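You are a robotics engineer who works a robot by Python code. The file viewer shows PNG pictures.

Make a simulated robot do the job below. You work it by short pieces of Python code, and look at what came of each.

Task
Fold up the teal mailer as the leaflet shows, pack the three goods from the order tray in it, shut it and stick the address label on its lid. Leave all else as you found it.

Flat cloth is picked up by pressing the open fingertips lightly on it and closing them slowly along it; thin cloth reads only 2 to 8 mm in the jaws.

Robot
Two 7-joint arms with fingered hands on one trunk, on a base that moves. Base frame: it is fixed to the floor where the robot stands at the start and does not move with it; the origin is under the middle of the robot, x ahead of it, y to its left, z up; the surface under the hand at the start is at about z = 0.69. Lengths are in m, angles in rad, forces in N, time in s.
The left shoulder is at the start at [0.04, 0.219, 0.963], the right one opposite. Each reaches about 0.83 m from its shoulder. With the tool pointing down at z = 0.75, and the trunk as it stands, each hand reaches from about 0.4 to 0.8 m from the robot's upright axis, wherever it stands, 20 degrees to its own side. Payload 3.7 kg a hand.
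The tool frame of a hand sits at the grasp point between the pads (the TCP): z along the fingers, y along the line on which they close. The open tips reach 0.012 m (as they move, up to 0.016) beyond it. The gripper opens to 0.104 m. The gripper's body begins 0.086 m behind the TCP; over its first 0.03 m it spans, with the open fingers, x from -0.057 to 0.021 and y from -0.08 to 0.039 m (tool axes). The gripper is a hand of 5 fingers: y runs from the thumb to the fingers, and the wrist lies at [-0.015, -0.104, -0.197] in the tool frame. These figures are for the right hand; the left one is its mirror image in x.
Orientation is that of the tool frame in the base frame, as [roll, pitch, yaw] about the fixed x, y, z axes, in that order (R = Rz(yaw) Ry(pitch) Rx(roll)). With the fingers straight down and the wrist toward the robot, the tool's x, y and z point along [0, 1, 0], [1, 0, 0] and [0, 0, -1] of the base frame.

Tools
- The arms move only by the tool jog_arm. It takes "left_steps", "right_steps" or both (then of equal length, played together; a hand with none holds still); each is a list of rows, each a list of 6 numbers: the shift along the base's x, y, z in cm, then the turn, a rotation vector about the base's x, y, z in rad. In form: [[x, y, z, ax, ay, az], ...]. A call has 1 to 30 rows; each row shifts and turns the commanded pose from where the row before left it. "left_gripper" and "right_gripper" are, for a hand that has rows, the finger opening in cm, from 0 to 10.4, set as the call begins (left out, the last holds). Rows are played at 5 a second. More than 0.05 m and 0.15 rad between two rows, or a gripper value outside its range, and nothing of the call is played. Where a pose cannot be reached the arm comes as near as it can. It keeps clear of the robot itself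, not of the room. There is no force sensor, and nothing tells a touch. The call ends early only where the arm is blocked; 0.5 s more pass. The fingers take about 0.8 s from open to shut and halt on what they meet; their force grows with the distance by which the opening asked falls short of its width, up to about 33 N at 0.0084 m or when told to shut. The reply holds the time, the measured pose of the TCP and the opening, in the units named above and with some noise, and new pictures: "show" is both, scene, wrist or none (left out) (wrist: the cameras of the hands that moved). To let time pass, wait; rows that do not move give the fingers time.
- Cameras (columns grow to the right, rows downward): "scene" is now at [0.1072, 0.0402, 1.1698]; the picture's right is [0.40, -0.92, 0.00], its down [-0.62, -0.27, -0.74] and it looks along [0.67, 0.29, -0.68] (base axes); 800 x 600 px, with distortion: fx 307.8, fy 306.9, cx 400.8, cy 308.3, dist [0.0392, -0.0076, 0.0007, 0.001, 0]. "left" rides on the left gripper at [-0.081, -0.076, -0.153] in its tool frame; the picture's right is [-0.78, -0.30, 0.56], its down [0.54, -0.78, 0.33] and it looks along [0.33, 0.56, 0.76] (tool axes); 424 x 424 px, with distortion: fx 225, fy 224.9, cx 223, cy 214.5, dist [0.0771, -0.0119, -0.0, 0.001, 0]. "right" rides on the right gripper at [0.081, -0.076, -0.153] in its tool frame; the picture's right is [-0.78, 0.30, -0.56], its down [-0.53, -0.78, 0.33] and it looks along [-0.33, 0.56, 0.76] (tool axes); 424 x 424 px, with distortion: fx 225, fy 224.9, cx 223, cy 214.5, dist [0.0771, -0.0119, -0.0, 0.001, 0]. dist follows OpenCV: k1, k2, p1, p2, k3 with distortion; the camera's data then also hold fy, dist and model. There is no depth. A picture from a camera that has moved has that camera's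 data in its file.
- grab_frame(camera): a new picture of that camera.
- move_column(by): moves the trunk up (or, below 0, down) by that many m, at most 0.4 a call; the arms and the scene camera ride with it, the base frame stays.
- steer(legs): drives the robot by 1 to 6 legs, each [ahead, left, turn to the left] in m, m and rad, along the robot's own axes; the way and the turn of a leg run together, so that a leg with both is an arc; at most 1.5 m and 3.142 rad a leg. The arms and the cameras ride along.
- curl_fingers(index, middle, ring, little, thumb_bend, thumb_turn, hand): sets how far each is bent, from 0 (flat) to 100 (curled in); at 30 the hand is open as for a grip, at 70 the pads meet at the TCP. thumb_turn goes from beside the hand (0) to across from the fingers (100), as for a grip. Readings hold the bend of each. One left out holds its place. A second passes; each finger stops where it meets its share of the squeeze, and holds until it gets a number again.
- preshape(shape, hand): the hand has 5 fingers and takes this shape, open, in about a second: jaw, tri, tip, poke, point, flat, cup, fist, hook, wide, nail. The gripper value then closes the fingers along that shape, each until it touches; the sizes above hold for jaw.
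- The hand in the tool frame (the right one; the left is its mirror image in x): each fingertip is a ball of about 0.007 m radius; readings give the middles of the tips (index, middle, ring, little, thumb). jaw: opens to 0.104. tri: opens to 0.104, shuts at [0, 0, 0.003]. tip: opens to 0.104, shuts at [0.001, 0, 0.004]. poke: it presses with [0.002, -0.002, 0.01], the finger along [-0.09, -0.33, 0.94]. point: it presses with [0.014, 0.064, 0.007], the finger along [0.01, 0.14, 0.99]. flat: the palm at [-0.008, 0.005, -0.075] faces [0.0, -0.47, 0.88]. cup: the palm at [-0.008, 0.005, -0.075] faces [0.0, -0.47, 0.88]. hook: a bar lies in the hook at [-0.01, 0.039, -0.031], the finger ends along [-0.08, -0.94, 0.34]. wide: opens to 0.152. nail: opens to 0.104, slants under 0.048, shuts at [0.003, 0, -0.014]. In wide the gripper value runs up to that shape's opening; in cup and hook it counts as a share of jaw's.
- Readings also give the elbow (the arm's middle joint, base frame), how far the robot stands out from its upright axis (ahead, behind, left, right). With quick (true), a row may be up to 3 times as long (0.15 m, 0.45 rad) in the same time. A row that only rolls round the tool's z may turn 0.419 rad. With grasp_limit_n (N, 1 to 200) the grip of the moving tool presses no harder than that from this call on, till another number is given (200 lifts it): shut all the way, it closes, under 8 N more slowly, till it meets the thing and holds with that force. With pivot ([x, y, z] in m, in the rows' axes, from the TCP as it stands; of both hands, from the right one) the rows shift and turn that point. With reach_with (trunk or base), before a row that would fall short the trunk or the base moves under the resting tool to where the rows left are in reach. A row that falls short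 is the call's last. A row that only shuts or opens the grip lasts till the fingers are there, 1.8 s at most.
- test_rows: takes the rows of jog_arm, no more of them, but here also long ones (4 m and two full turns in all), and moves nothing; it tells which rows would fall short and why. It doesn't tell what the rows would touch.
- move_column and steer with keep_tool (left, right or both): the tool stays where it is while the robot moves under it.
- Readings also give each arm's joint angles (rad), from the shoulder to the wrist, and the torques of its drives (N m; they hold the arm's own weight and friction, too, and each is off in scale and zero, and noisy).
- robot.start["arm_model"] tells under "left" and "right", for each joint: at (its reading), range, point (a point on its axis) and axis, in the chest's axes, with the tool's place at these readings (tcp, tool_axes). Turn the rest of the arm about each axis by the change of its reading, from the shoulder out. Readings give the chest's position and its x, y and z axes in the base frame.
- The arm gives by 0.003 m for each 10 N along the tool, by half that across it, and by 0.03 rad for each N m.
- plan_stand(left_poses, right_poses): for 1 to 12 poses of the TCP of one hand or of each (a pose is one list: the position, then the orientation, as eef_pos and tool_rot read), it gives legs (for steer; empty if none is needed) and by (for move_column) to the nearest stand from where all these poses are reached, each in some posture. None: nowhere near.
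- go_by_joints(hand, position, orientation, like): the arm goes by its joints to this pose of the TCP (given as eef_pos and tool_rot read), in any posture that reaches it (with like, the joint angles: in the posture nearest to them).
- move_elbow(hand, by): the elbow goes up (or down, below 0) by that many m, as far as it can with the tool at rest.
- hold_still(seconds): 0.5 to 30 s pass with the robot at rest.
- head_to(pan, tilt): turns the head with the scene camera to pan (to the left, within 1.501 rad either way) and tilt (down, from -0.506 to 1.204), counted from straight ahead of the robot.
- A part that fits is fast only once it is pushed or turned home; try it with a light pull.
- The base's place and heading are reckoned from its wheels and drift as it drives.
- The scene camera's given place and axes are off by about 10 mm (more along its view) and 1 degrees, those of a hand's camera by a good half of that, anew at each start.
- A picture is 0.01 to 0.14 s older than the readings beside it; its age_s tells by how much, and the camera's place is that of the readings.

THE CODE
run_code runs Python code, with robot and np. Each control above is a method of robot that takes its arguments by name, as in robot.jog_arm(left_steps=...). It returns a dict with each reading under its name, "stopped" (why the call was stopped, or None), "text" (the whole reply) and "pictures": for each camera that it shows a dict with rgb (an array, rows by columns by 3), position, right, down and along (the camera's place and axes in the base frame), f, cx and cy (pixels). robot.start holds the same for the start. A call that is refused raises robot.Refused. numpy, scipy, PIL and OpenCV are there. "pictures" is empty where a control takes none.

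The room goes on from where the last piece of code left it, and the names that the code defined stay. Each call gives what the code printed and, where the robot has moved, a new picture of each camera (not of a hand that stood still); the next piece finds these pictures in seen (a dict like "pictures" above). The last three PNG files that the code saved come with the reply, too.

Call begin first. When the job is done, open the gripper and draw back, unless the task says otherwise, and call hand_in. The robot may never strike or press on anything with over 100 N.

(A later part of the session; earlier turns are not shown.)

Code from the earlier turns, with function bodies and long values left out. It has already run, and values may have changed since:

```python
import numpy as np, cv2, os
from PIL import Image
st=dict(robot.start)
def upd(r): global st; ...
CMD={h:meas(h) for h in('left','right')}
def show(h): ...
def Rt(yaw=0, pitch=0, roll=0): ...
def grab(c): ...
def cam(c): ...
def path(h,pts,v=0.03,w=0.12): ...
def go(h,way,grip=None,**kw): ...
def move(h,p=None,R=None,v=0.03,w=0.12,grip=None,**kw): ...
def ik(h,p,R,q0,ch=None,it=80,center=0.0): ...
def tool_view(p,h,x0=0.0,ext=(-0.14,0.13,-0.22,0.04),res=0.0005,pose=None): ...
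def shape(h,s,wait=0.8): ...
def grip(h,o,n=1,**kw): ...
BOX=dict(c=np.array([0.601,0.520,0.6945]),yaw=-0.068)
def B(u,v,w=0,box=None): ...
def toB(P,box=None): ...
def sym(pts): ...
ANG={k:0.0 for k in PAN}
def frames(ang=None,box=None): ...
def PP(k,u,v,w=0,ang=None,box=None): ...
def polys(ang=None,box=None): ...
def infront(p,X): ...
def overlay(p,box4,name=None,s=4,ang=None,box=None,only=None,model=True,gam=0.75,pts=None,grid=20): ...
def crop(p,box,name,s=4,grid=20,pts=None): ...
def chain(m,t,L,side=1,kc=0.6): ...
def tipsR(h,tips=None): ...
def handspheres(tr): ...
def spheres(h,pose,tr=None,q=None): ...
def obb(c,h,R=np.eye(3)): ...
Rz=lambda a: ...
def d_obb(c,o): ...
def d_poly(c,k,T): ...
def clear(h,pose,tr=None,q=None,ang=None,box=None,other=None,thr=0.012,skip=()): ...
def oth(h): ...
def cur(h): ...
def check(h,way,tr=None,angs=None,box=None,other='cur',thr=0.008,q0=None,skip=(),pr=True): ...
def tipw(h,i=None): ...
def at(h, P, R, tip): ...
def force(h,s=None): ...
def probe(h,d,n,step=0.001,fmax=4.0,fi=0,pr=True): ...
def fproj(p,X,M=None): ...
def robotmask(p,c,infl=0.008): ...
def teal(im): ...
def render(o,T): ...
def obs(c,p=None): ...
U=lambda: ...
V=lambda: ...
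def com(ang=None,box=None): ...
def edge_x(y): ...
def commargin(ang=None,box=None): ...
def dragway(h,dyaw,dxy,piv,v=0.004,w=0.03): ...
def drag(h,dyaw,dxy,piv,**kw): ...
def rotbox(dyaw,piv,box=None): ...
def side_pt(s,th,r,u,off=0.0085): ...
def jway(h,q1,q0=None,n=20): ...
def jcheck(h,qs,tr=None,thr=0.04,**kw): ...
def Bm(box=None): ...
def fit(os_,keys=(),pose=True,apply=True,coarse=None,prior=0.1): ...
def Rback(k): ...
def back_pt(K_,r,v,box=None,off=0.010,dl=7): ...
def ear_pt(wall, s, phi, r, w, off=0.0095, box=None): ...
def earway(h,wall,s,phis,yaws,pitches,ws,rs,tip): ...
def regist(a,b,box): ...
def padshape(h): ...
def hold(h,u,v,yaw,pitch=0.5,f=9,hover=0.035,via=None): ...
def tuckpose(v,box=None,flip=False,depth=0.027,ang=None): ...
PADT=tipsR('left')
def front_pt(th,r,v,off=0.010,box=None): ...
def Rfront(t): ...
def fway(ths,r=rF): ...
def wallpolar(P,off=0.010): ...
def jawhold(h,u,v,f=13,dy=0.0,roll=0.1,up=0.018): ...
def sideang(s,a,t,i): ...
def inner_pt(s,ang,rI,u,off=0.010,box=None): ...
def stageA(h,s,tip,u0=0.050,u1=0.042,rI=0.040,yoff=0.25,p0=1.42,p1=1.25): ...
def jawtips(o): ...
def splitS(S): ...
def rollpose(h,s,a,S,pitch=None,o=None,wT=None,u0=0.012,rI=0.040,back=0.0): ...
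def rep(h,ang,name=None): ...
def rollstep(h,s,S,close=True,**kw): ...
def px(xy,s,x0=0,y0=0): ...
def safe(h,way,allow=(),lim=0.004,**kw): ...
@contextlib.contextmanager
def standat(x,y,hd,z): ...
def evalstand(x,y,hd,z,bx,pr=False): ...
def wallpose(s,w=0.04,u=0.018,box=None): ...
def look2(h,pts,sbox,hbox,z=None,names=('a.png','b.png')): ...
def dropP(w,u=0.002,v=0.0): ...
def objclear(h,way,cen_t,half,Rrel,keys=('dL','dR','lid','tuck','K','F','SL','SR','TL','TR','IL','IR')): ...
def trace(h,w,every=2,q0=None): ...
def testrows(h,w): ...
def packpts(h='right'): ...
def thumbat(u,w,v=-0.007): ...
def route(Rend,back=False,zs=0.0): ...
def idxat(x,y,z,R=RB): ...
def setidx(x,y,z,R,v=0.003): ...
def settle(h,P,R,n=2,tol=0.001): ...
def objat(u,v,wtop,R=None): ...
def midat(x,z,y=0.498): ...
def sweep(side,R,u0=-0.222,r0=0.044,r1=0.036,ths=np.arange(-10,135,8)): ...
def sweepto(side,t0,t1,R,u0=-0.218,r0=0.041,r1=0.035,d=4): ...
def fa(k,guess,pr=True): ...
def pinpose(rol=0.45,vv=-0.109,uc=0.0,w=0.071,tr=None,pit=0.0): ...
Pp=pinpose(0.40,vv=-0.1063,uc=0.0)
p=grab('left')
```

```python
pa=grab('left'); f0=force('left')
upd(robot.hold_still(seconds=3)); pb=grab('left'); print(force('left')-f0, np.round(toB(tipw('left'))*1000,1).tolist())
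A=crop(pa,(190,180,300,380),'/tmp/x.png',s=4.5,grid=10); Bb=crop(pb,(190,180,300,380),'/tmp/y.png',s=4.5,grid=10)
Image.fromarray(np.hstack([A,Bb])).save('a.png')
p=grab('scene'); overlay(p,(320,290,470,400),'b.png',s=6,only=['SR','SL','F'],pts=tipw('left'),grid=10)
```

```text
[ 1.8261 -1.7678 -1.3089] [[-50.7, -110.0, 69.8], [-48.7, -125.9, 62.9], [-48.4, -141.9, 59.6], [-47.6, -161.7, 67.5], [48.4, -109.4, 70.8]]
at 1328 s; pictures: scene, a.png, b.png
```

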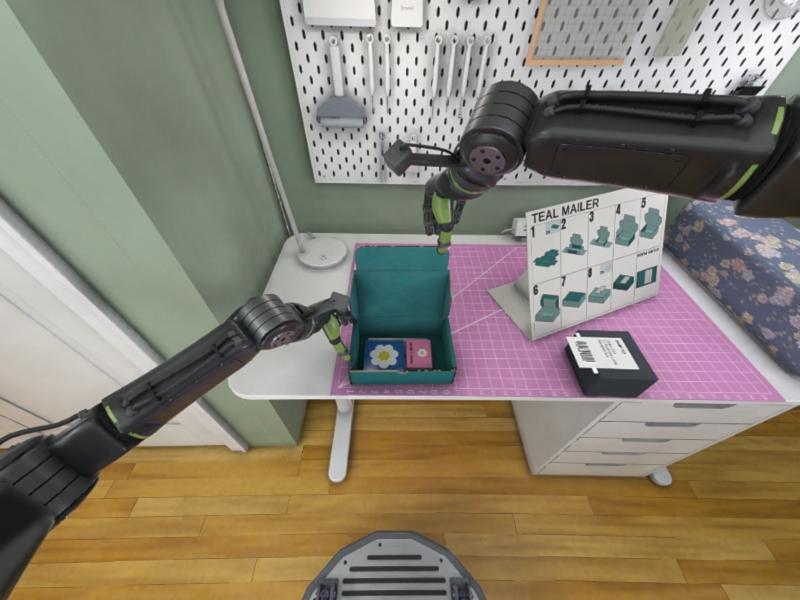

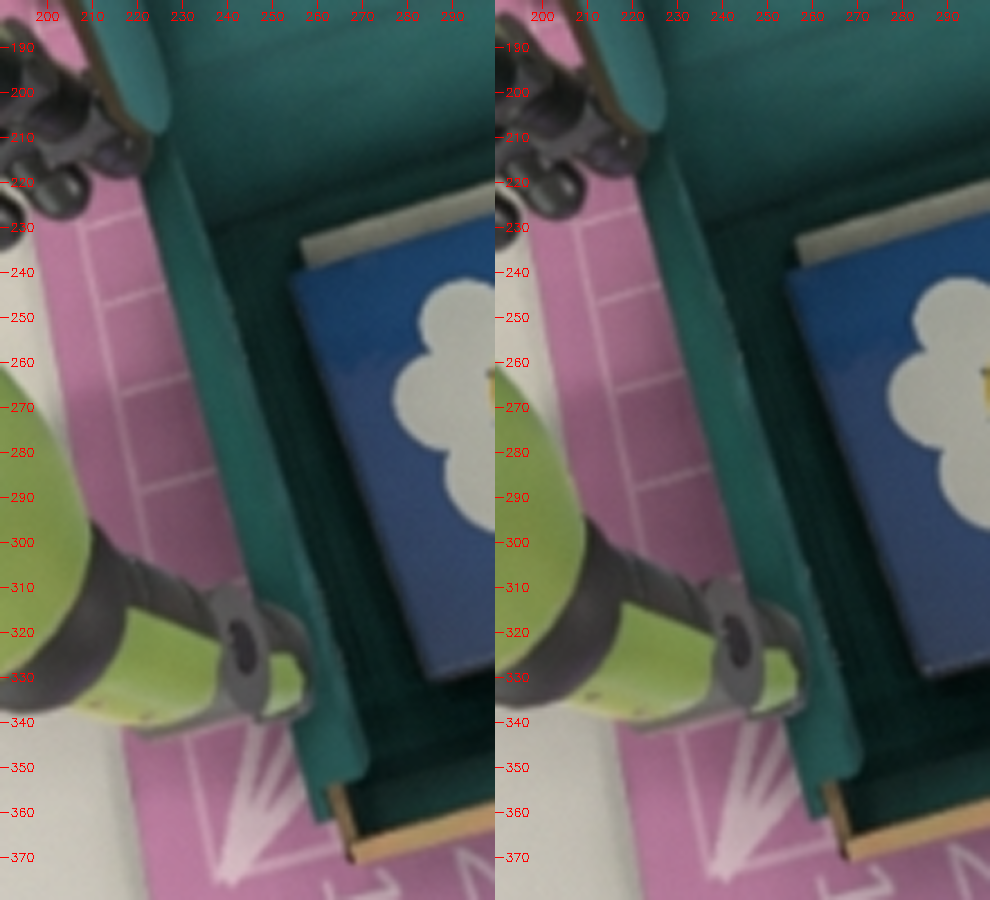

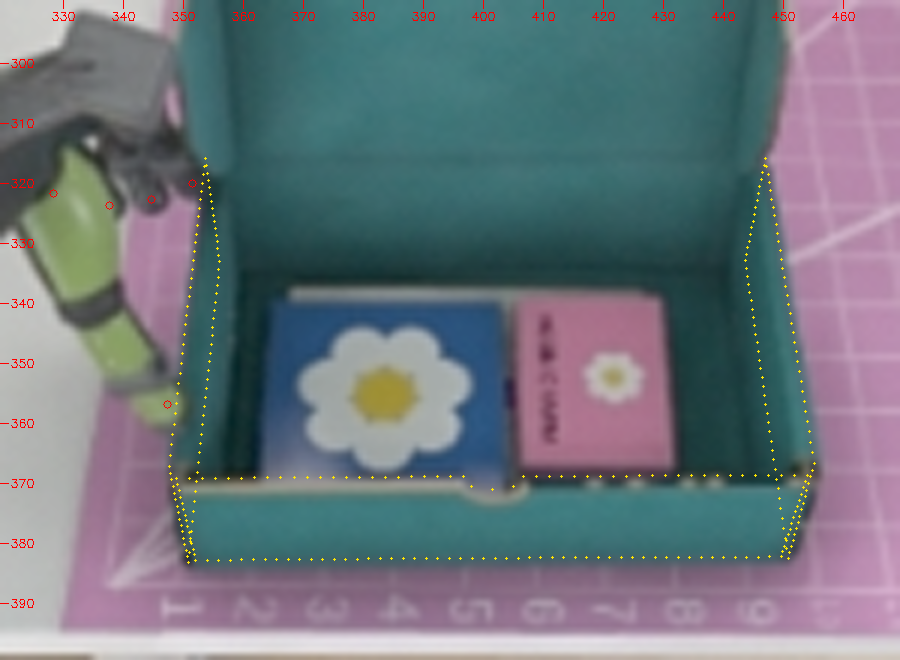

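```python
ANG['F']=84
by=BOX['yaw']-np.pi
def lidway(als,r=0.02,v=0.0,pit=lambda a:0.0,yaw=0.0,th=None,off=-0.010,tip=None):
    way=[];an=[]
    for a in als:
        A={'lid':float(a),'tuck':ANG['tuck'] if th is None else th}
        P=PP('tuck',-0.2605-r,v,off,A)
        way.append(at('right',P,Rt(BOX['yaw']-np.pi+yaw,pit(a)),PADT[1] if tip is None else tip)); an.append(A)
    return way,an
ANG['tuck']=3
for v_,yaw_ in ((0.0,0.0),(0.02,0.0),(0.02,0.2),(-0.02,0)):
    w,an=lidway(np.arange(-10,92,5),v=v_,yaw=yaw_,pit=lambda a:0.25*max(a,0)/90)
    q0,e=ik('right',*w[0],np.array(st['right_joint angles']),it=60,center=0.1)
    print(v_,yaw_); check('right',w,tr=PADT,angs=an,q0=q0,thr=0.03,skip=('dL','dR','F'))
trace('right',w,4,q0=q0)
```

```text
0.0 0.0
right n 21 margin 0.24 ikerr 0.0000 {'litT~tuck': (-8, 2), 'idx~tuck': (-8, 0), 'lit~tuck': (-8, 2), 'ring~tuck': (-7, 0), 'idxT~tuck': (-2, 0), 'ringT~tuck': (-1, 0), 'mid~tuck': (1, 0), 'midT~tuck': (1, 13), 'thbT~tuck': (4, 0), 'thb~tuck': (8, 3), 'thb~OTHER': (12, 11), 'idxT~lid': (14, 0), 'thbT~OTHER': (14, 11), 'midT~lid': (14, 5), 'ringT~lid': (17, 20), 'mid~lid': (22, 20), 'palm~OTHER': (25, 11), 'idx~lid': (26, 20), 'ring~lid': (28, 20), 'litT~lid': (29, 0)}
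0.02 0.0
right n 21 margin 0.25 ikerr 0.0000 {'litT~tuck': (-8, 2), 'idx~tuck': (-8, 0), 'lit~tuck': (-8, 2), 'ring~tuck': (-7, 0), 'idxT~tuck': (-2, 0), 'ringT~tuck': (-1, 0), 'mid~tuck': (1, 0), 'midT~tuck': (1, 17), 'thbT~tuck': (4, 0), 'thb~tuck': (8, 3), 'idxT~lid': (14, 0), 'midT~lid': (14, 5), 'ringT~lid': (17, 20), 'mid~lid': (22, 20), 'idx~lid': (26, 20), 'ring~lid': (28, 20), 'litT~lid': (29, 0)}
0.02 0.2
right n 21 margin 0.21 ikerr 0.0000 {'lit~tuck': (-9, 0), 'idx~tuck': (-8, 0), 'litT~tuck': (-8, 0), 'ring~tuck': (-5, 0), 'idxT~tuck': (-5, 0), 'mid~tuck': (1, 0), 'midT~tuck': (1, 17), 'ringT~tuck': (2, 0), 'thbT~tuck': (5, 2), 'idxT~lid': (12, 0), 'thb~tuck': (12, 5), 'midT~lid': (14, 5), 'ringT~lid': (14, 20), 'mid~lid': (22, 20), 'idx~lid': (26, 0), 'ring~lid': (26, 20), 'litT~lid': (29, 20)}
-0.02 0
right n 21 margin 0.24 ikerr 0.0000 {'litT~tuck': (-8, 2), 'idx~tuck': (-8, 0), 'lit~tuck': (-8, 2), 'ring~tuck': (-7, 0), 'thb~OTHER': (-7, 10), 'thbT~OTHER': (-2, 11), 'idxT~tuck': (-2, 0), 'ringT~tuck': (-1, 0), 'mid~tuck': (1, 0), 'midT~tuck': (1, 11), 'thbT~tuck': (4, 0), 'palm~OTHER': (5, 11), 'thb~tuck': (8, 3), 'idx~OTHER': (13, 12), 'idxT~lid': (14, 0), 'midT~lid': (14, 5), 'ringT~lid': (17, 20), 'mid~lid': (22, 20), 'idx~lid': (26, 20), 'mid~OTHER': (28, 12), 'ring~lid': (28, 20), 'litT~lid': (29, 0)}
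0 [0.668 0.527 0.908] [ 1.63  0.21 -1.65  1.47  1.   -1.33  1.34] m0.62 e0.000
4 [0.616 0.531 0.911] [ 1.63  0.27 -1.64  1.72  0.95 -1.44  1.51] m0.57 e0.000
8 [0.566 0.535 0.894] [ 1.62  0.28 -1.7   1.94  0.85 -1.53  1.71] m0.48 e0.000
12 [0.523 0.538 0.861] [ 1.57  0.25 -1.79  2.09  0.71 -1.62  1.89] m0.38 e0.000
16 [0.494 0.541 0.815] [ 1.43  0.21 -1.89  2.14  0.5  -1.72  2.  ] m0.29 e0.000
20 [0.481 0.542 0.761] [ 1.21  0.21 -1.93  2.09  0.22 -1.77  1.97] m0.24 e0.000
at 1328 s; pictures: none, as the robot has not moved
```

```python
for v_,yaw_ in ((0.02,0.05),(0.03,0.05)):
    w,an=lidway(np.arange(-10,88,5),r=0.042,v=v_,yaw=yaw_,pit=lambda a:-0.15+0.45*max(a,0)/90,th=9)
    q0,e=ik('right',*w[0],np.array(st['right_joint angles']),it=60,center=0.1)
    print(v_,yaw_); res,qe=check('right',w,tr=PADT,angs=an,q0=q0,thr=0.03,skip=('dL','dR','F'))
trace('right',w,4,q0=q0)
cfg=[(92,10),(90,35),(83,58),(73,80),(69,100),(78,96)]
for v_,yaw_,pit_ in((-0.04,0.0,0.45),(-0.04,0.15,0.45),(-0.055,0.15,0.45),(-0.04,0.15,0.7),(-0.04,0.3,0.5)):
    w=[];an=[]
    for a,t in cfg:
        A={'lid':a,'tuck':t}; w.append(at('right',PP('tuck',-0.2605-0.043,v_,-0.010,A),Rt(by+yaw_,pit_),PADT[1])); an.append(A)
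    q0,e=ik('right',*w[0],qe,it=60,center=0.1)
    print(v_,yaw_,pit_,np.round(q0,2)); check('right',w,tr=PADT,angs=an,q0=q0,thr=0.025,skip=('dL','dR'))
```

```text
0.02 0.05
right n 20 margin 0.19 ikerr 0.0000 {'litT~tuck': (-2, 0), 'idxT~tuck': (-1, 0), 'idx~tuck': (1, 0), 'midT~tuck': (1, 8), 'ringT~tuck': (3, 0), 'ring~tuck': (4, 0), 'mid~tuck': (8, 0), 'lit~tuck': (10, 0), 'thbT~OTHER': (22, 11), 'thb~OTHER': (26, 10), 'thbT~tuck': (28, 0), 'thb~tuck': (30, 0)}
0.03 0.05
right n 20 margin 0.17 ikerr 0.0000 {'litT~tuck': (-2, 0), 'idxT~tuck': (-1, 0), 'idx~tuck': (1, 0), 'midT~tuck': (1, 0), 'ringT~tuck': (3, 0), 'ring~tuck': (4, 0), 'mid~tuck': (8, 0), 'lit~tuck': (10, 0), 'thbT~tuck': (28, 0), 'thb~tuck': (30, 0)}
0 [0.664 0.474 0.94 ] [ 1.7   0.33 -1.62  1.43  1.26 -1.34  1.08] m0.67 e0.000
4 [0.603 0.479 0.94 ] [ 1.72  0.43 -1.62  1.75  1.18 -1.4   1.31] m0.61 e0.000
8 [0.546 0.483 0.916] [ 1.7   0.48 -1.68  2.06  1.   -1.46  1.59] m0.45 e0.000
12 [0.498 0.487 0.874] [ 1.61  0.45 -1.79  2.28  0.74 -1.58  1.83] m0.24 e0.000
16 [0.466 0.49  0.818] [ 1.41  0.4  -1.91  2.35  0.39 -1.73  1.95] m0.17 e0.000
19 [0.455 0.491 0.77 ] [ 1.17  0.41 -1.95  2.29  0.07 -1.78  1.9 ] m0.22 e0.000
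-0.04 0.0 0.45 [ 0.42  0.22 -1.47  2.   -0.65 -1.67  1.36]
right n 6 margin 0.37 ikerr 0.0000 {'midT~F': (-8, 5), 'ringT~F': (-7, 5), 'idxT~F': (-7, 5), 'mid~F': (-3, 5), 'idx~F': (-1, 5), 'midT~tuck': (1, 3), 'idxT~tuck': (2, 0), 'ring~F': (2, 5), 'ringT~tuck': (4, 5), 'mid~tuck': (4, 5), 'litT~F': (8, 5), 'idx~tuck': (10, 5), 'ring~tuck': (11, 5), 'mid~lid': (18, 5), 'litT~tuck': (18, 0), 'lit~F': (20, 5), 'midT~lid': (23, 5), 'ring~lid': (25, 5)}
-0.04 0.15 0.45 [ 0.52  0.34 -1.54  2.08 -0.55 -1.56  1.38]
right n 6 margin 0.43 ikerr 0.0000 {'ringT~F': (-8, 5), 'midT~F': (-8, 5), 'idxT~F': (-5, 5), 'mid~F': (-3, 5), 'ring~F': (0, 5), 'idx~F': (1, 5), 'ringT~tuck': (1, 5), 'midT~tuck': (1, 3), 'idxT~tuck': (2, 0), 'mid~tuck': (4, 5), 'litT~F': (5, 5), 'ring~tuck': (9, 5), 'idx~tuck': (13, 5), 'litT~tuck': (14, 5), 'lit~F': (16, 5), 'mid~lid': (18, 5), 'midT~lid': (23, 5), 'ring~lid': (23, 5), 'lit~tuck': (24, 5), 'ringT~lid': (24, 5)}
-0.055 0.15 0.45 [ 0.52  0.29 -1.54  2.05 -0.55 -1.57  1.37]
right n 6 margin 0.46 ikerr 0.0000 {'ringT~F': (-8, 5), 'midT~F': (-8, 5), 'idxT~F': (-5, 5), 'mid~F': (-3, 5), 'ring~F': (0, 5), 'idx~F': (1, 5), 'ringT~tuck': (1, 5), 'midT~tuck': (1, 3), 'idxT~tuck': (2, 0), 'litT~F': (3, 5), 'mid~tuck': (4, 5), 'ring~tuck': (9, 5), 'idx~tuck': (13, 5), 'litT~tuck': (14, 5), 'lit~F': (15, 5), 'idxT~OTHER': (16, 4), 'mid~lid': (18, 5), 'idx~OTHER': (21, 5), 'midT~lid': (23, 5), 'ring~lid': (23, 5), 'lit~tuck': (24, 5), 'ringT~lid': (24, 5), 'idxT~IR': (24, 5), 'idxT~TR': (24, 4)}
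-0.04 0.15 0.7 [ 0.36  0.35 -1.53  1.94 -0.97 -1.39  1.5 ]
right n 6 margin 0.58 ikerr 0.0000 {'midT~F': (-8, 5), 'ringT~F': (-8, 5), 'idxT~F': (-5, 5), 'mid~F': (-3, 5), 'ring~F': (1, 5), 'midT~tuck': (1, 3), 'idxT~tuck': (2, 0), 'ringT~tuck': (2, 5), 'idx~F': (3, 5), 'litT~F': (6, 5), 'mid~tuck': (8, 5), 'ring~tuck': (12, 5), 'litT~tuck': (13, 0), 'idx~tuck': (15, 0), 'lit~F': (17, 5), 'lit~tuck': (24, 0), 'mid~lid': (24, 5)}
-0.04 0.3 0.5 [ 0.57  0.46 -1.6   2.12 -0.57 -1.38  1.41]
right n 6 margin 0.39 ikerr 0.0000 {'midT~F': (-8, 5), 'ringT~F': (-7, 5), 'mid~F': (-3, 5), 'idxT~F': (-2, 5), 'ringT~tuck': (-1, 5), 'ring~F': (-1, 5), 'midT~tuck': (1, 3), 'litT~F': (2, 5), 'idxT~tuck': (2, 0), 'idx~F': (3, 5), 'mid~tuck': (5, 5), 'ring~tuck': (7, 5), 'litT~tuck': (9, 5), 'lit~F': (13, 5), 'idx~tuck': (15, 5), 'mid~lid': (19, 5), 'lit~tuck': (19, 5), 'ring~lid': (22, 5), 'ringT~lid': (23, 5), 'midT~lid': (23, 5)}
at 1328 s; pictures: none, as the robot has not moved
```

```python
move('right',CMD['right'][0]+[0,0,0.01],pr=False)
padshape('right'); print(tipsR('right'))
pitf=lambda a:-0.15+0.45*max(a,0)/90
w,an=lidway(np.arange(-13,34,2.5),r=0.042,v=0.015,yaw=0.03,pit=pitf,th=6)
wr=path('right',[(w[0][0]+[0,0,0.05],w[0][1]),w[0]],v=0.012,w=0.08)
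go('right',safe('right',wr,thr=0.02))
f0=force('right')
go('right',w[1:]); print(force('right')-f0)
ANG['lid']=30; ANG['tuck']=9
fit([obs('scene'),obs('left'),obs('right')],['lid','tuck'],coarse=True)
p=grab('left'); overlay(p,(150,100,424,400),'a.png',s=3.3,only=['SR','dR','lid','tuck'],pts=tipw('left'))
p=grab('scene'); overlay(p,(320,250,480,400),'b.png',s=6,only=['SR','SL','F','dL','dR'],grid=10)
```

```text
[[ 0.0057  0.059   0.0033]
 [-0.0108  0.0603  0.0042]
 [-0.0282  0.059   0.0008]
 [-0.0482  0.0554 -0.0183]
 [ 0.0414  0.0559 -0.0477]]
right n 10 margin 0.64 ikerr 0.0000 {}
right t 1335.4 pos [0.6782 0.4899 0.9374] err mm [2.4 0.7 0.7] rot err [-0.001  0.002  0.003] open 0.0461 q [1.822, 0.244, -1.822, 1.332, 1.414, -1.201, 1.107]
right t 1339.5 pos [0.5453 0.4994 0.9141] err mm [ 1.6 -0.4  0.5] rot err [-0.003 -0.    -0.004] open 0.0482 q [1.904, 0.38, -1.897, 2.047, 1.082, -1.312, 1.747]
[-4.3345 -0.1795 -1.7925]
fit 32127->24292 c [0.6154 0.4972 0.695 ] yaw 3.036 {'lid': 31.6, 'tuck': 10.5}
at 1340 s; pictures: scene, right, left, a.png, b.png
```

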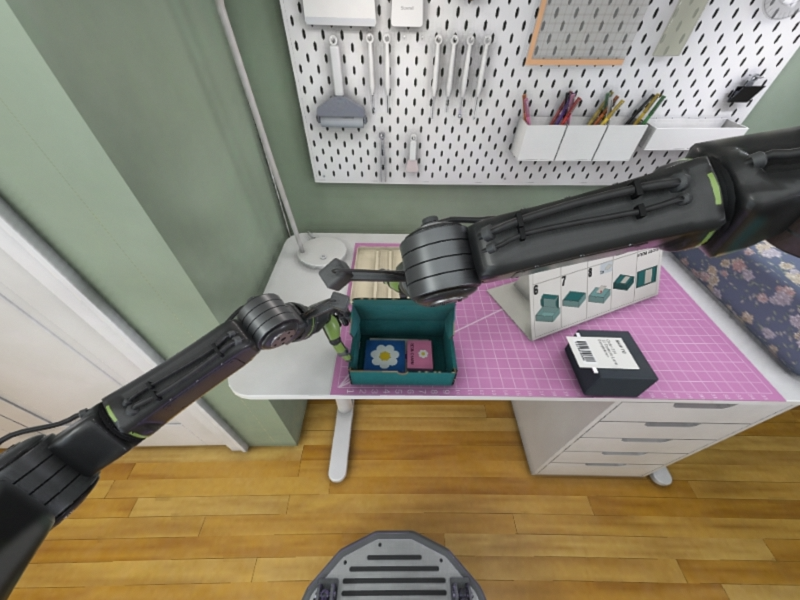

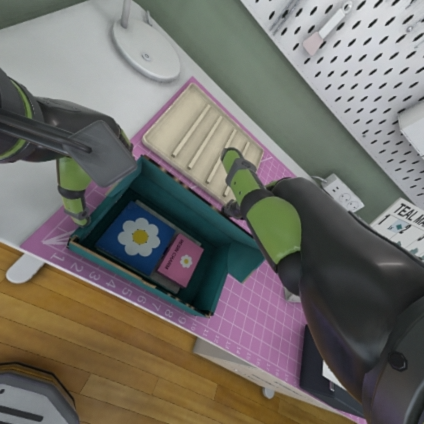

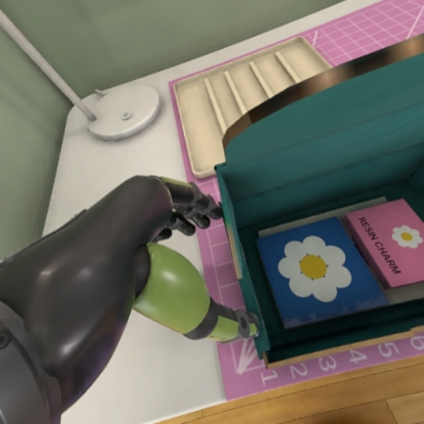

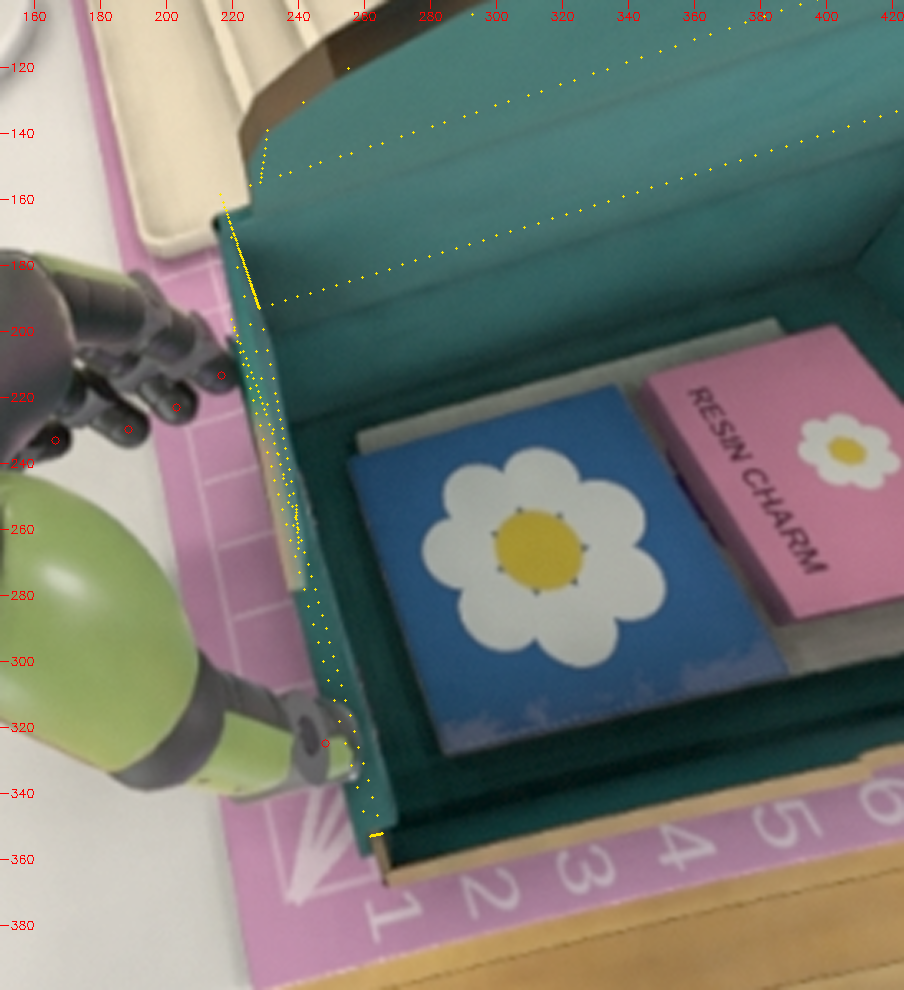

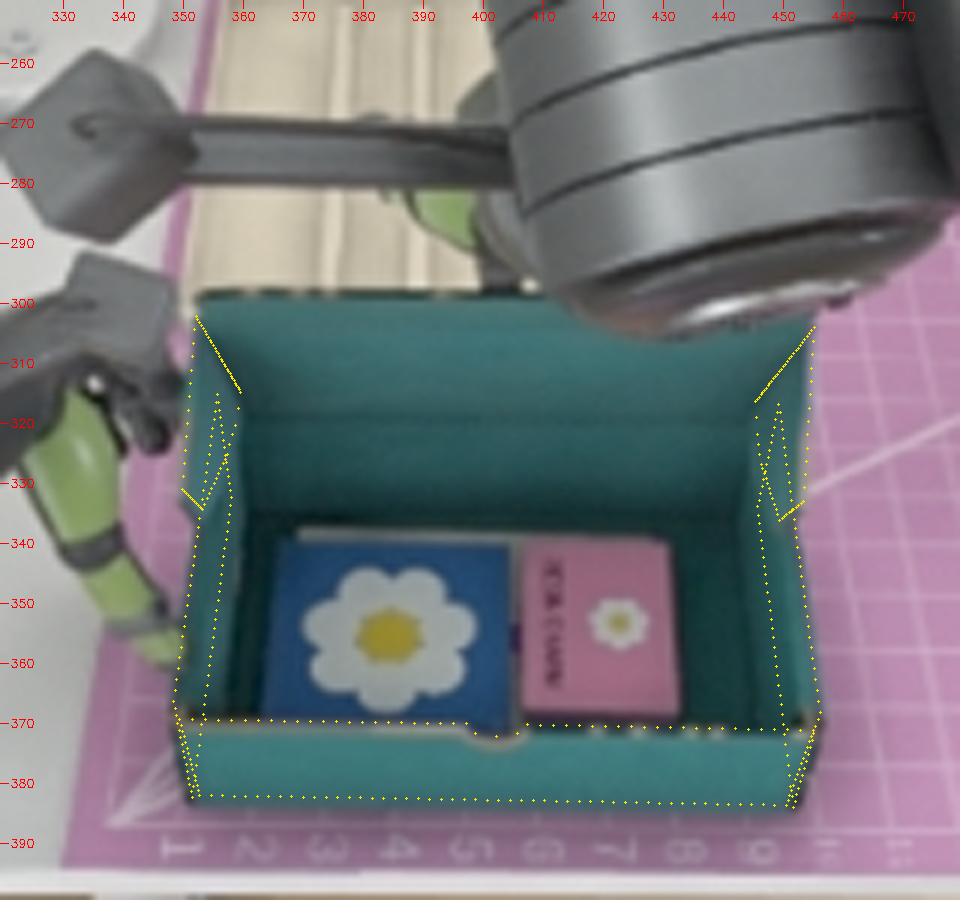

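```python
ANG['K']=92; ANG['lid']=26; 
fit([obs('scene'),obs('left'),obs('right')],['lid','tuck'])
ims=[]
a0=ANG['lid']
for a1 in (a0+7,a0+14,a0+21,a0+28):
    w,an=lidway(np.linspace(a1-7,a1,5)[1:],r=0.042,v=0.015,yaw=0.03,pit=lambda a:pitf(a+5))
    if not ims: print('step',w[0][0]-CMD['right'][0])
    go('right',path('right',[w[0]],v=0.006)+w[1:],pr=False); print(round(a1),np.round(force('right')-f0,1),st['right_fingertips'][0],st['right_fingertips'][1])
    ims.append(crop(grab('left'),(200,170,290,380),'/tmp/x.png',s=3.5,grid=20))
Image.fromarray(np.hstack(ims)).save('a.png')
ANG['lid']=a0+28
p=grab('scene'); overlay(p,(320,280,480,400),'b.png',s=6,model=False,grid=10)
```

```text
fit 27900->24261 c [0.6153 0.4971 0.695 ] yaw 3.031 {'lid': 26.5, 'tuck': 12.3}
step [-0.0098  0.0001 -0.0025]
34 [-4.   2.5 -4.2] [0.0057, 0.0552, 0.0042] [-0.0105, 0.055, 0.0048]
41 [-1.8 -0.5 -1.9] [0.0068, 0.0523, 0.0043] [-0.011, 0.0575, 0.0053]
48 [-1.5 -0.5 -3.4] [0.0056, 0.0595, 0.0025] [-0.0121, 0.0574, 0.0031]
55 [-0.5  1.5 -2.9] [0.0055, 0.0649, 0.0002] [-0.0113, 0.0605, 0.0036]
at 1345 s; pictures: scene, right, a.png, b.png
```

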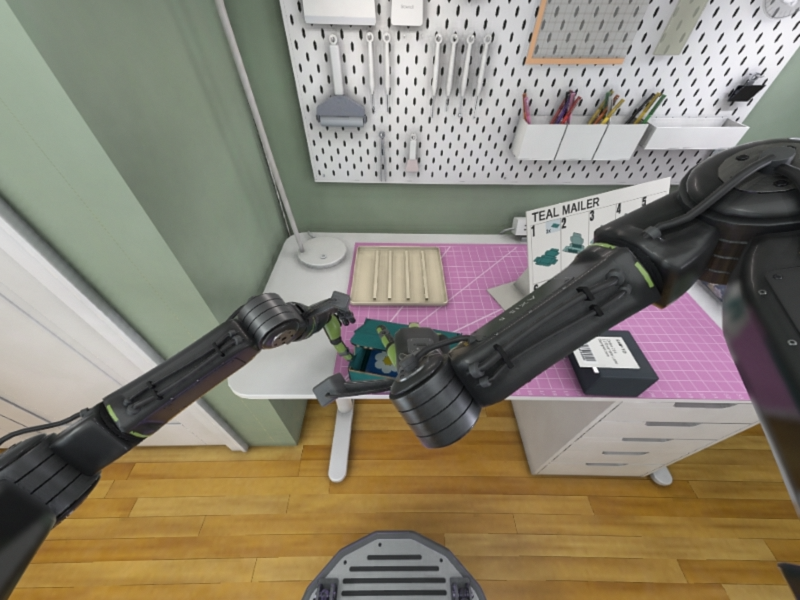

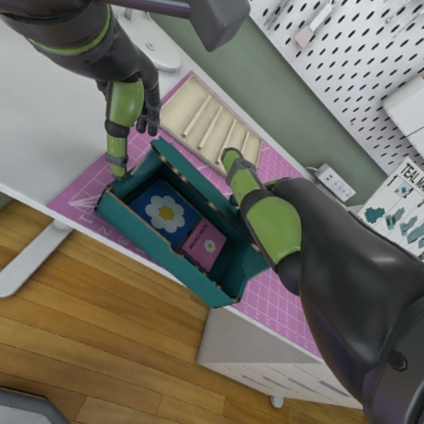

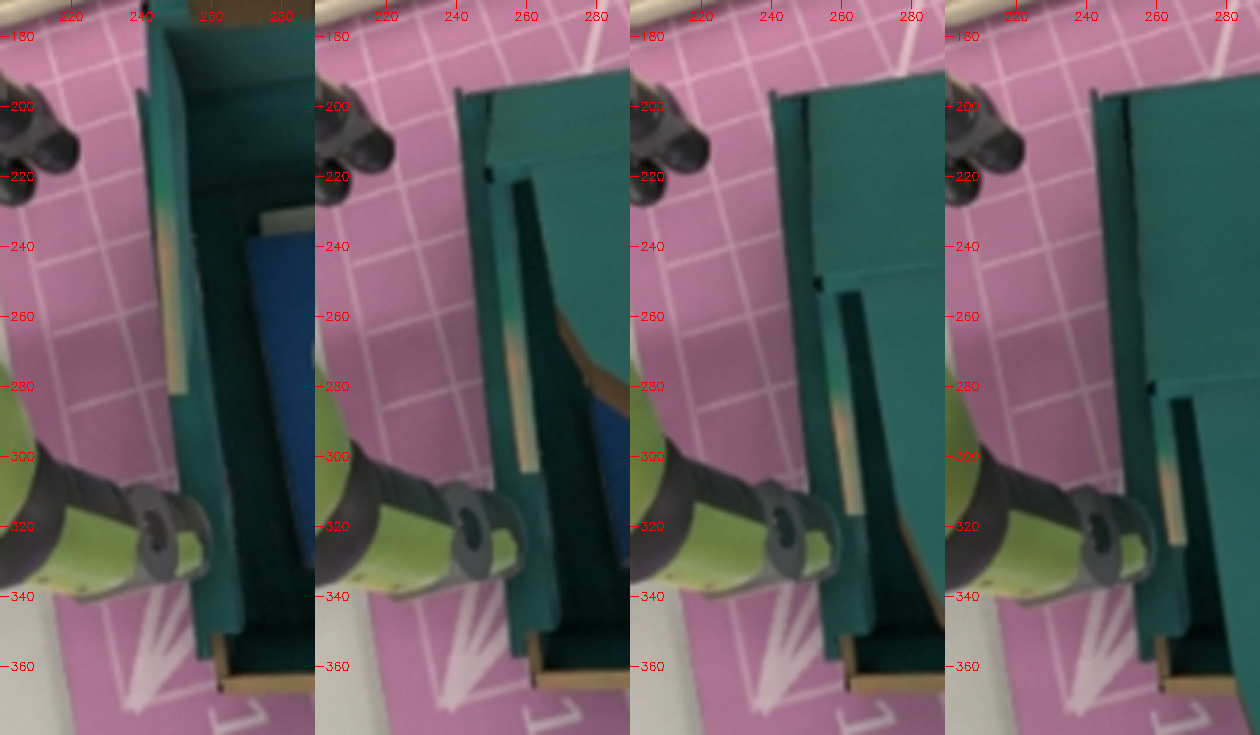

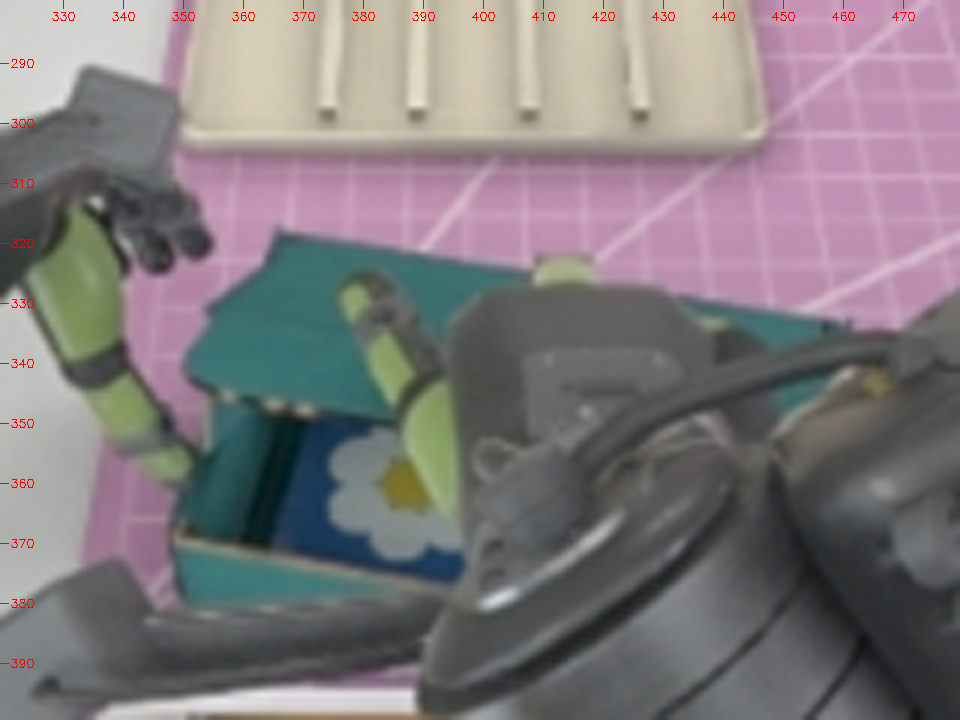

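```python
BOX.update(rotbox(-0.17,tipw('left',4)))
ANG['lid']=48; ANG['dR']=88
os_=[obs('scene'),obs('left'),obs('right')]
fit(os_,['lid','tuck'],coarse=True); fit(os_,['lid','tuck','K'])
print(np.round(toB(tipw('right'))*1000,1).tolist(), np.round(toB(tipw('left'))*1000,1).tolist())
for u,v in((0.0672,0.11),(0.0672,-0.11)): P=B(u,v); print(P,P[0]-edge_x(P[1]))
overlay(os_[1]['p'],(150,100,424,424),'a.png',s=3,only=['SR','dR','lid','tuck','F'],pts=tipw('left'))
overlay(os_[2]['p'],(80,120,300,330),'b.png',s=4.5,only=['SR','SL','F','dL','dR','lid','tuck'],grid=20)
```

```text
fit 7869->6295 c [0.5899 0.4905 0.695 ] yaw 2.849 {'lid': 50.5, 'tuck': 2.0}
fit 6265->6288 c [0.5919 0.4897 0.695 ] yaw 2.847 {'lid': 47.7, 'tuck': 1.9, 'K': 94.6}
[[51.7, -2.3, 163.4], [51.9, 14.9, 159.5], [50.1, 31.8, 162.2], [51.1, 50.8, 181.4], [74.6, -33.9, 208.7]] [[-45.6, -133.4, 67.8], [-41.0, -148.6, 60.9], [-37.3, -164.1, 57.5], [-32.4, -183.3, 65.4], [49.3, -111.3, 70.2]]
[0.4957 0.4039 0.695 ] -0.015531240384790812
[0.5595 0.6145 0.695 ] 0.031837814856194746
at 1345 s; pictures: a.png, b.png
```

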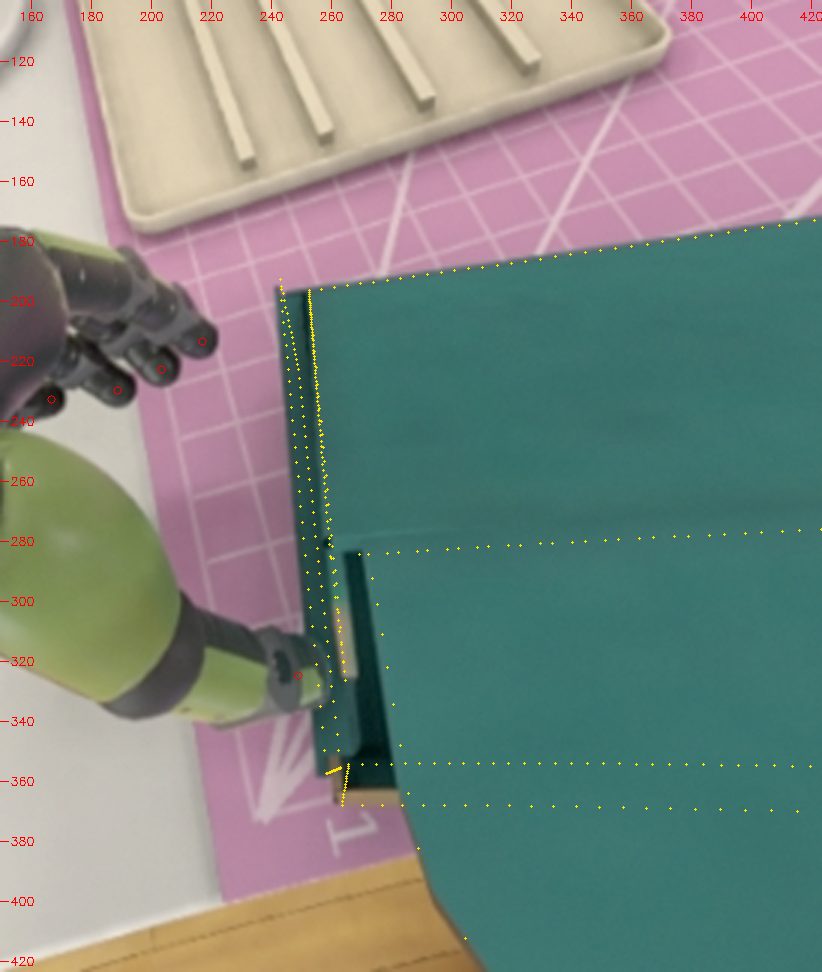

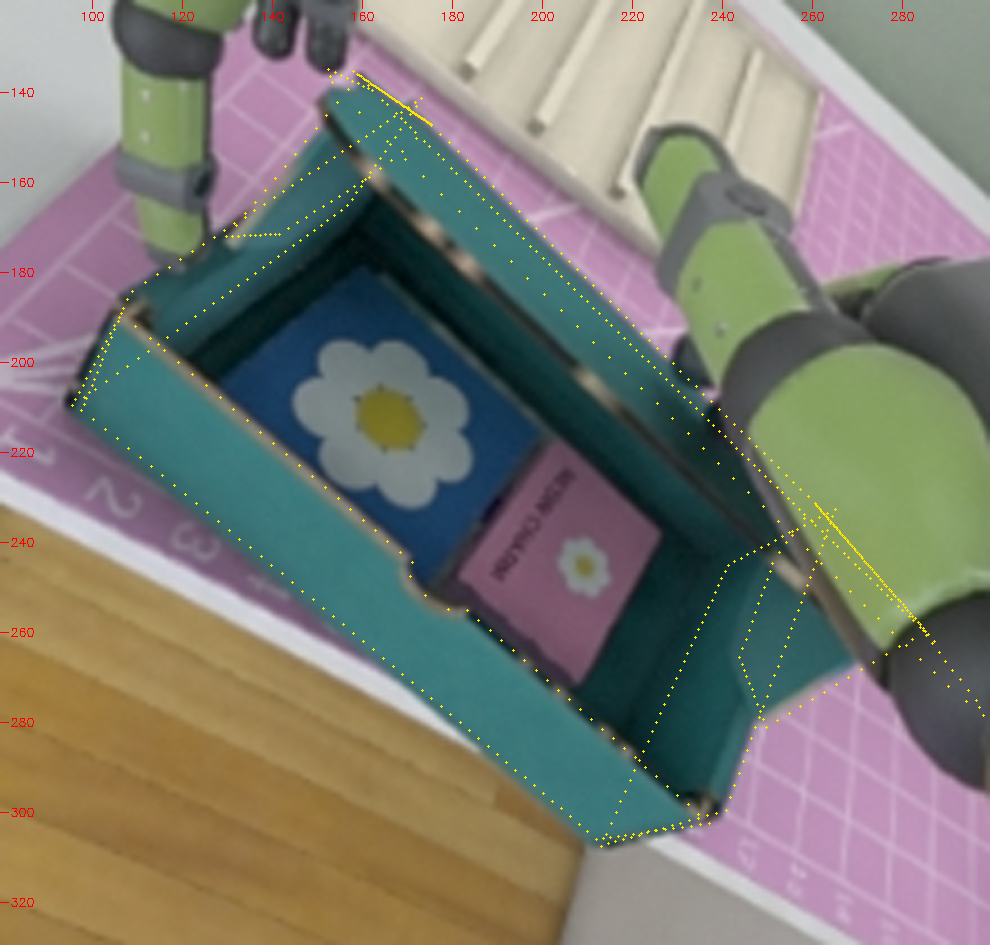

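```python
ANG['K']=93; ANG['lid']=49.3; ANG['tuck']=4
yw=(-0.08)-(BOX['yaw']-np.pi)
def lidgo(a0,a1,yw,th=5):
    w,an=lidway(np.linspace(a0,a1,int((a1-a0)/1.8)+2)[1:],r=0.036,v=0.015,yaw=yw,pit=lambda a:pitf(a+5),th=th)
    print('step',w[0][0]-CMD['right'][0])
    go('right',safe('right',path('right',[w[0]],v=0.006)+w[1:],skip=('box',),pr=False),pr=False); print(round(a1),np.round(force('right')-f0,1),st['right_fingertips'][0],st['right_fingertips'][1])
lidgo(49,68,yw-0.05)
ANG['lid']=68
os_=[obs('scene'),obs('left'),obs('right')]
fit(os_,['lid','tuck'],coarse=True)
overlay(os_[2]['p'],(60,100,300,330),'b.png',s=4,only=['SR','SL','F','dL','dR','lid','tuck'],grid=20)
```

```text
step [-0.0105  0.0065  0.009 ]
68 [ 1.2  1.5 -4.3] [0.0046, 0.0546, 0.0034] [-0.0118, 0.0568, 0.0043]
fit 3018->2732 c [0.5904 0.49   0.695 ] yaw 2.843 {'lid': 71.0, 'tuck': 3.1}
at 1348 s; pictures: scene, right, b.png
```

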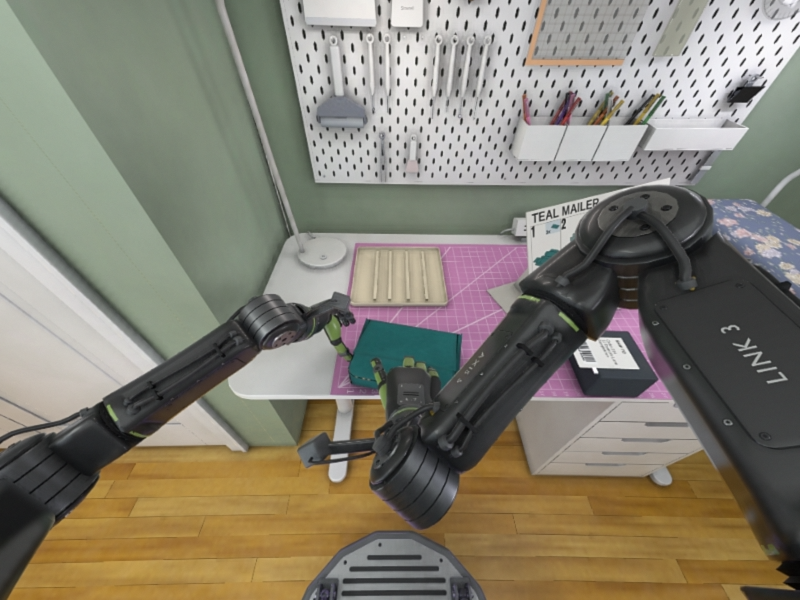

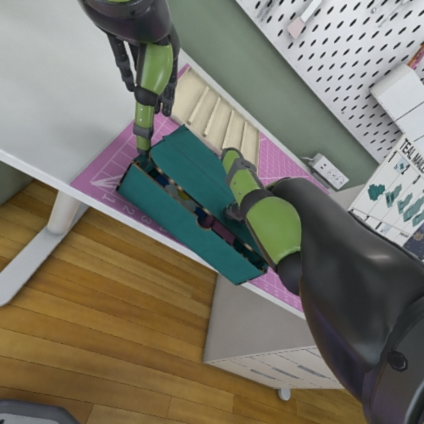

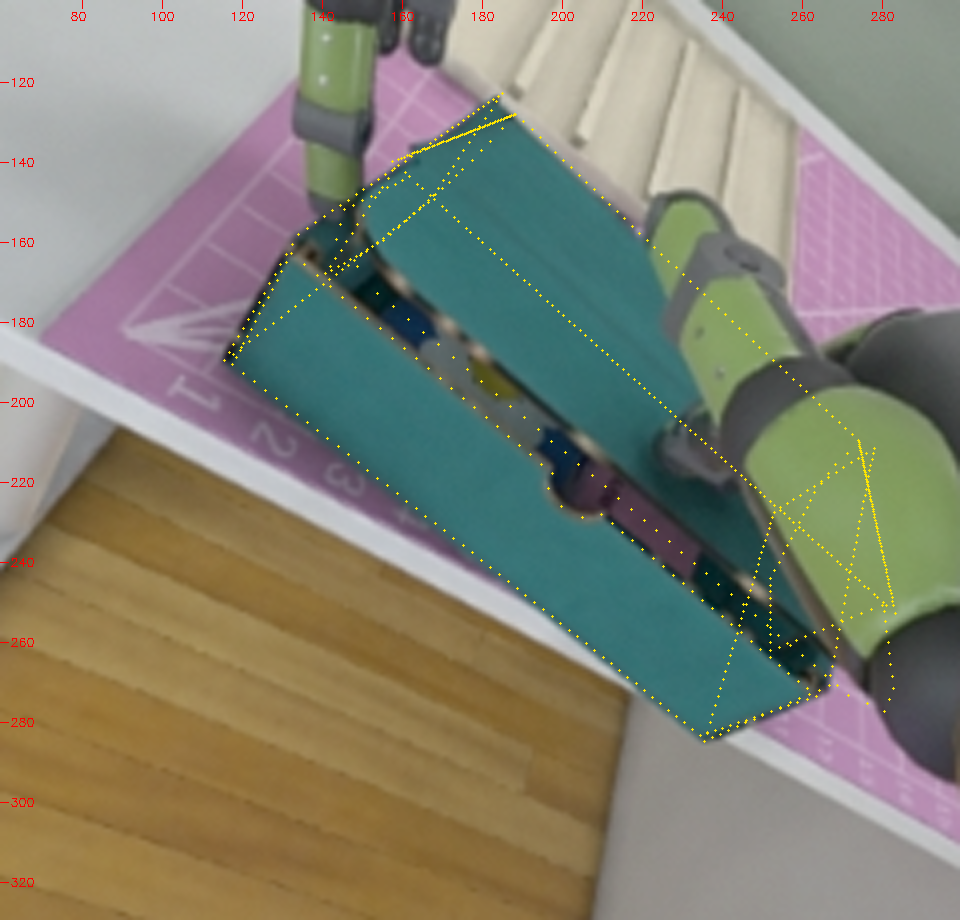

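```python
ANG['lid']=68; ANG['tuck']=5
lidgo(68,85,yw-0.05)
ANG['lid']=85
p=grab('right'); overlay(p,(60,100,300,330),'a.png',s=4,only=['SR','SL','F','lid','tuck'],grid=20)
p=grab('left'); overlay(p,(150,100,424,424),'c.png',s=3,only=['SR','dR','lid','tuck','F'],pts=tipw('left'))
upd(robot.hold_still(seconds=2))
w,an=lidway(np.linspace(85,40,16)[1:],r=0.036,v=0.015,yaw=yw-0.05,pit=lambda a:pitf(a+5),th=5)
go('right',safe('right',w,skip=('box',)))
ANG['lid']=55; ANG['tuck']=3; ANG['K']=90
os_=[obs('scene'),obs('left'),obs('right')]
fit(os_,['lid','tuck'],coarse=True); fit(os_,['lid','tuck','K'])
overlay(os_[1]['p'],(150,100,424,424),'b.png',s=3,only=['SR','dR','lid','tuck','F'],pts=tipw('left'))
```

```text
step [-0.003   0.0014 -0.0051]
85 [ 5.2  2.3 -8.5] [0.0067, 0.059, 0.0022] [-0.0118, 0.0564, 0.0046]
right n 15 margin 0.06 ikerr 0.0000 {}
right t 1356.6 pos [0.4888 0.5072 0.884 ] err mm [ 2.9 -0.  -0.3] rot err [-0.006  0.001  0.003] open 0.0461 q [1.7, 0.326, -1.803, 2.239, 0.887, -1.637, 1.993]
fit 3209->1986 c [0.5877 0.4912 0.695 ] yaw 2.842 {'lid': 66.7, 'tuck': -0.4}
fit 1959->1472 c [0.5913 0.4901 0.695 ] yaw 2.841 {'lid': 61.2, 'tuck': -1.4, 'K': 95.2}
at 1357 s; pictures: scene, right, a.png, c.png, b.png
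```

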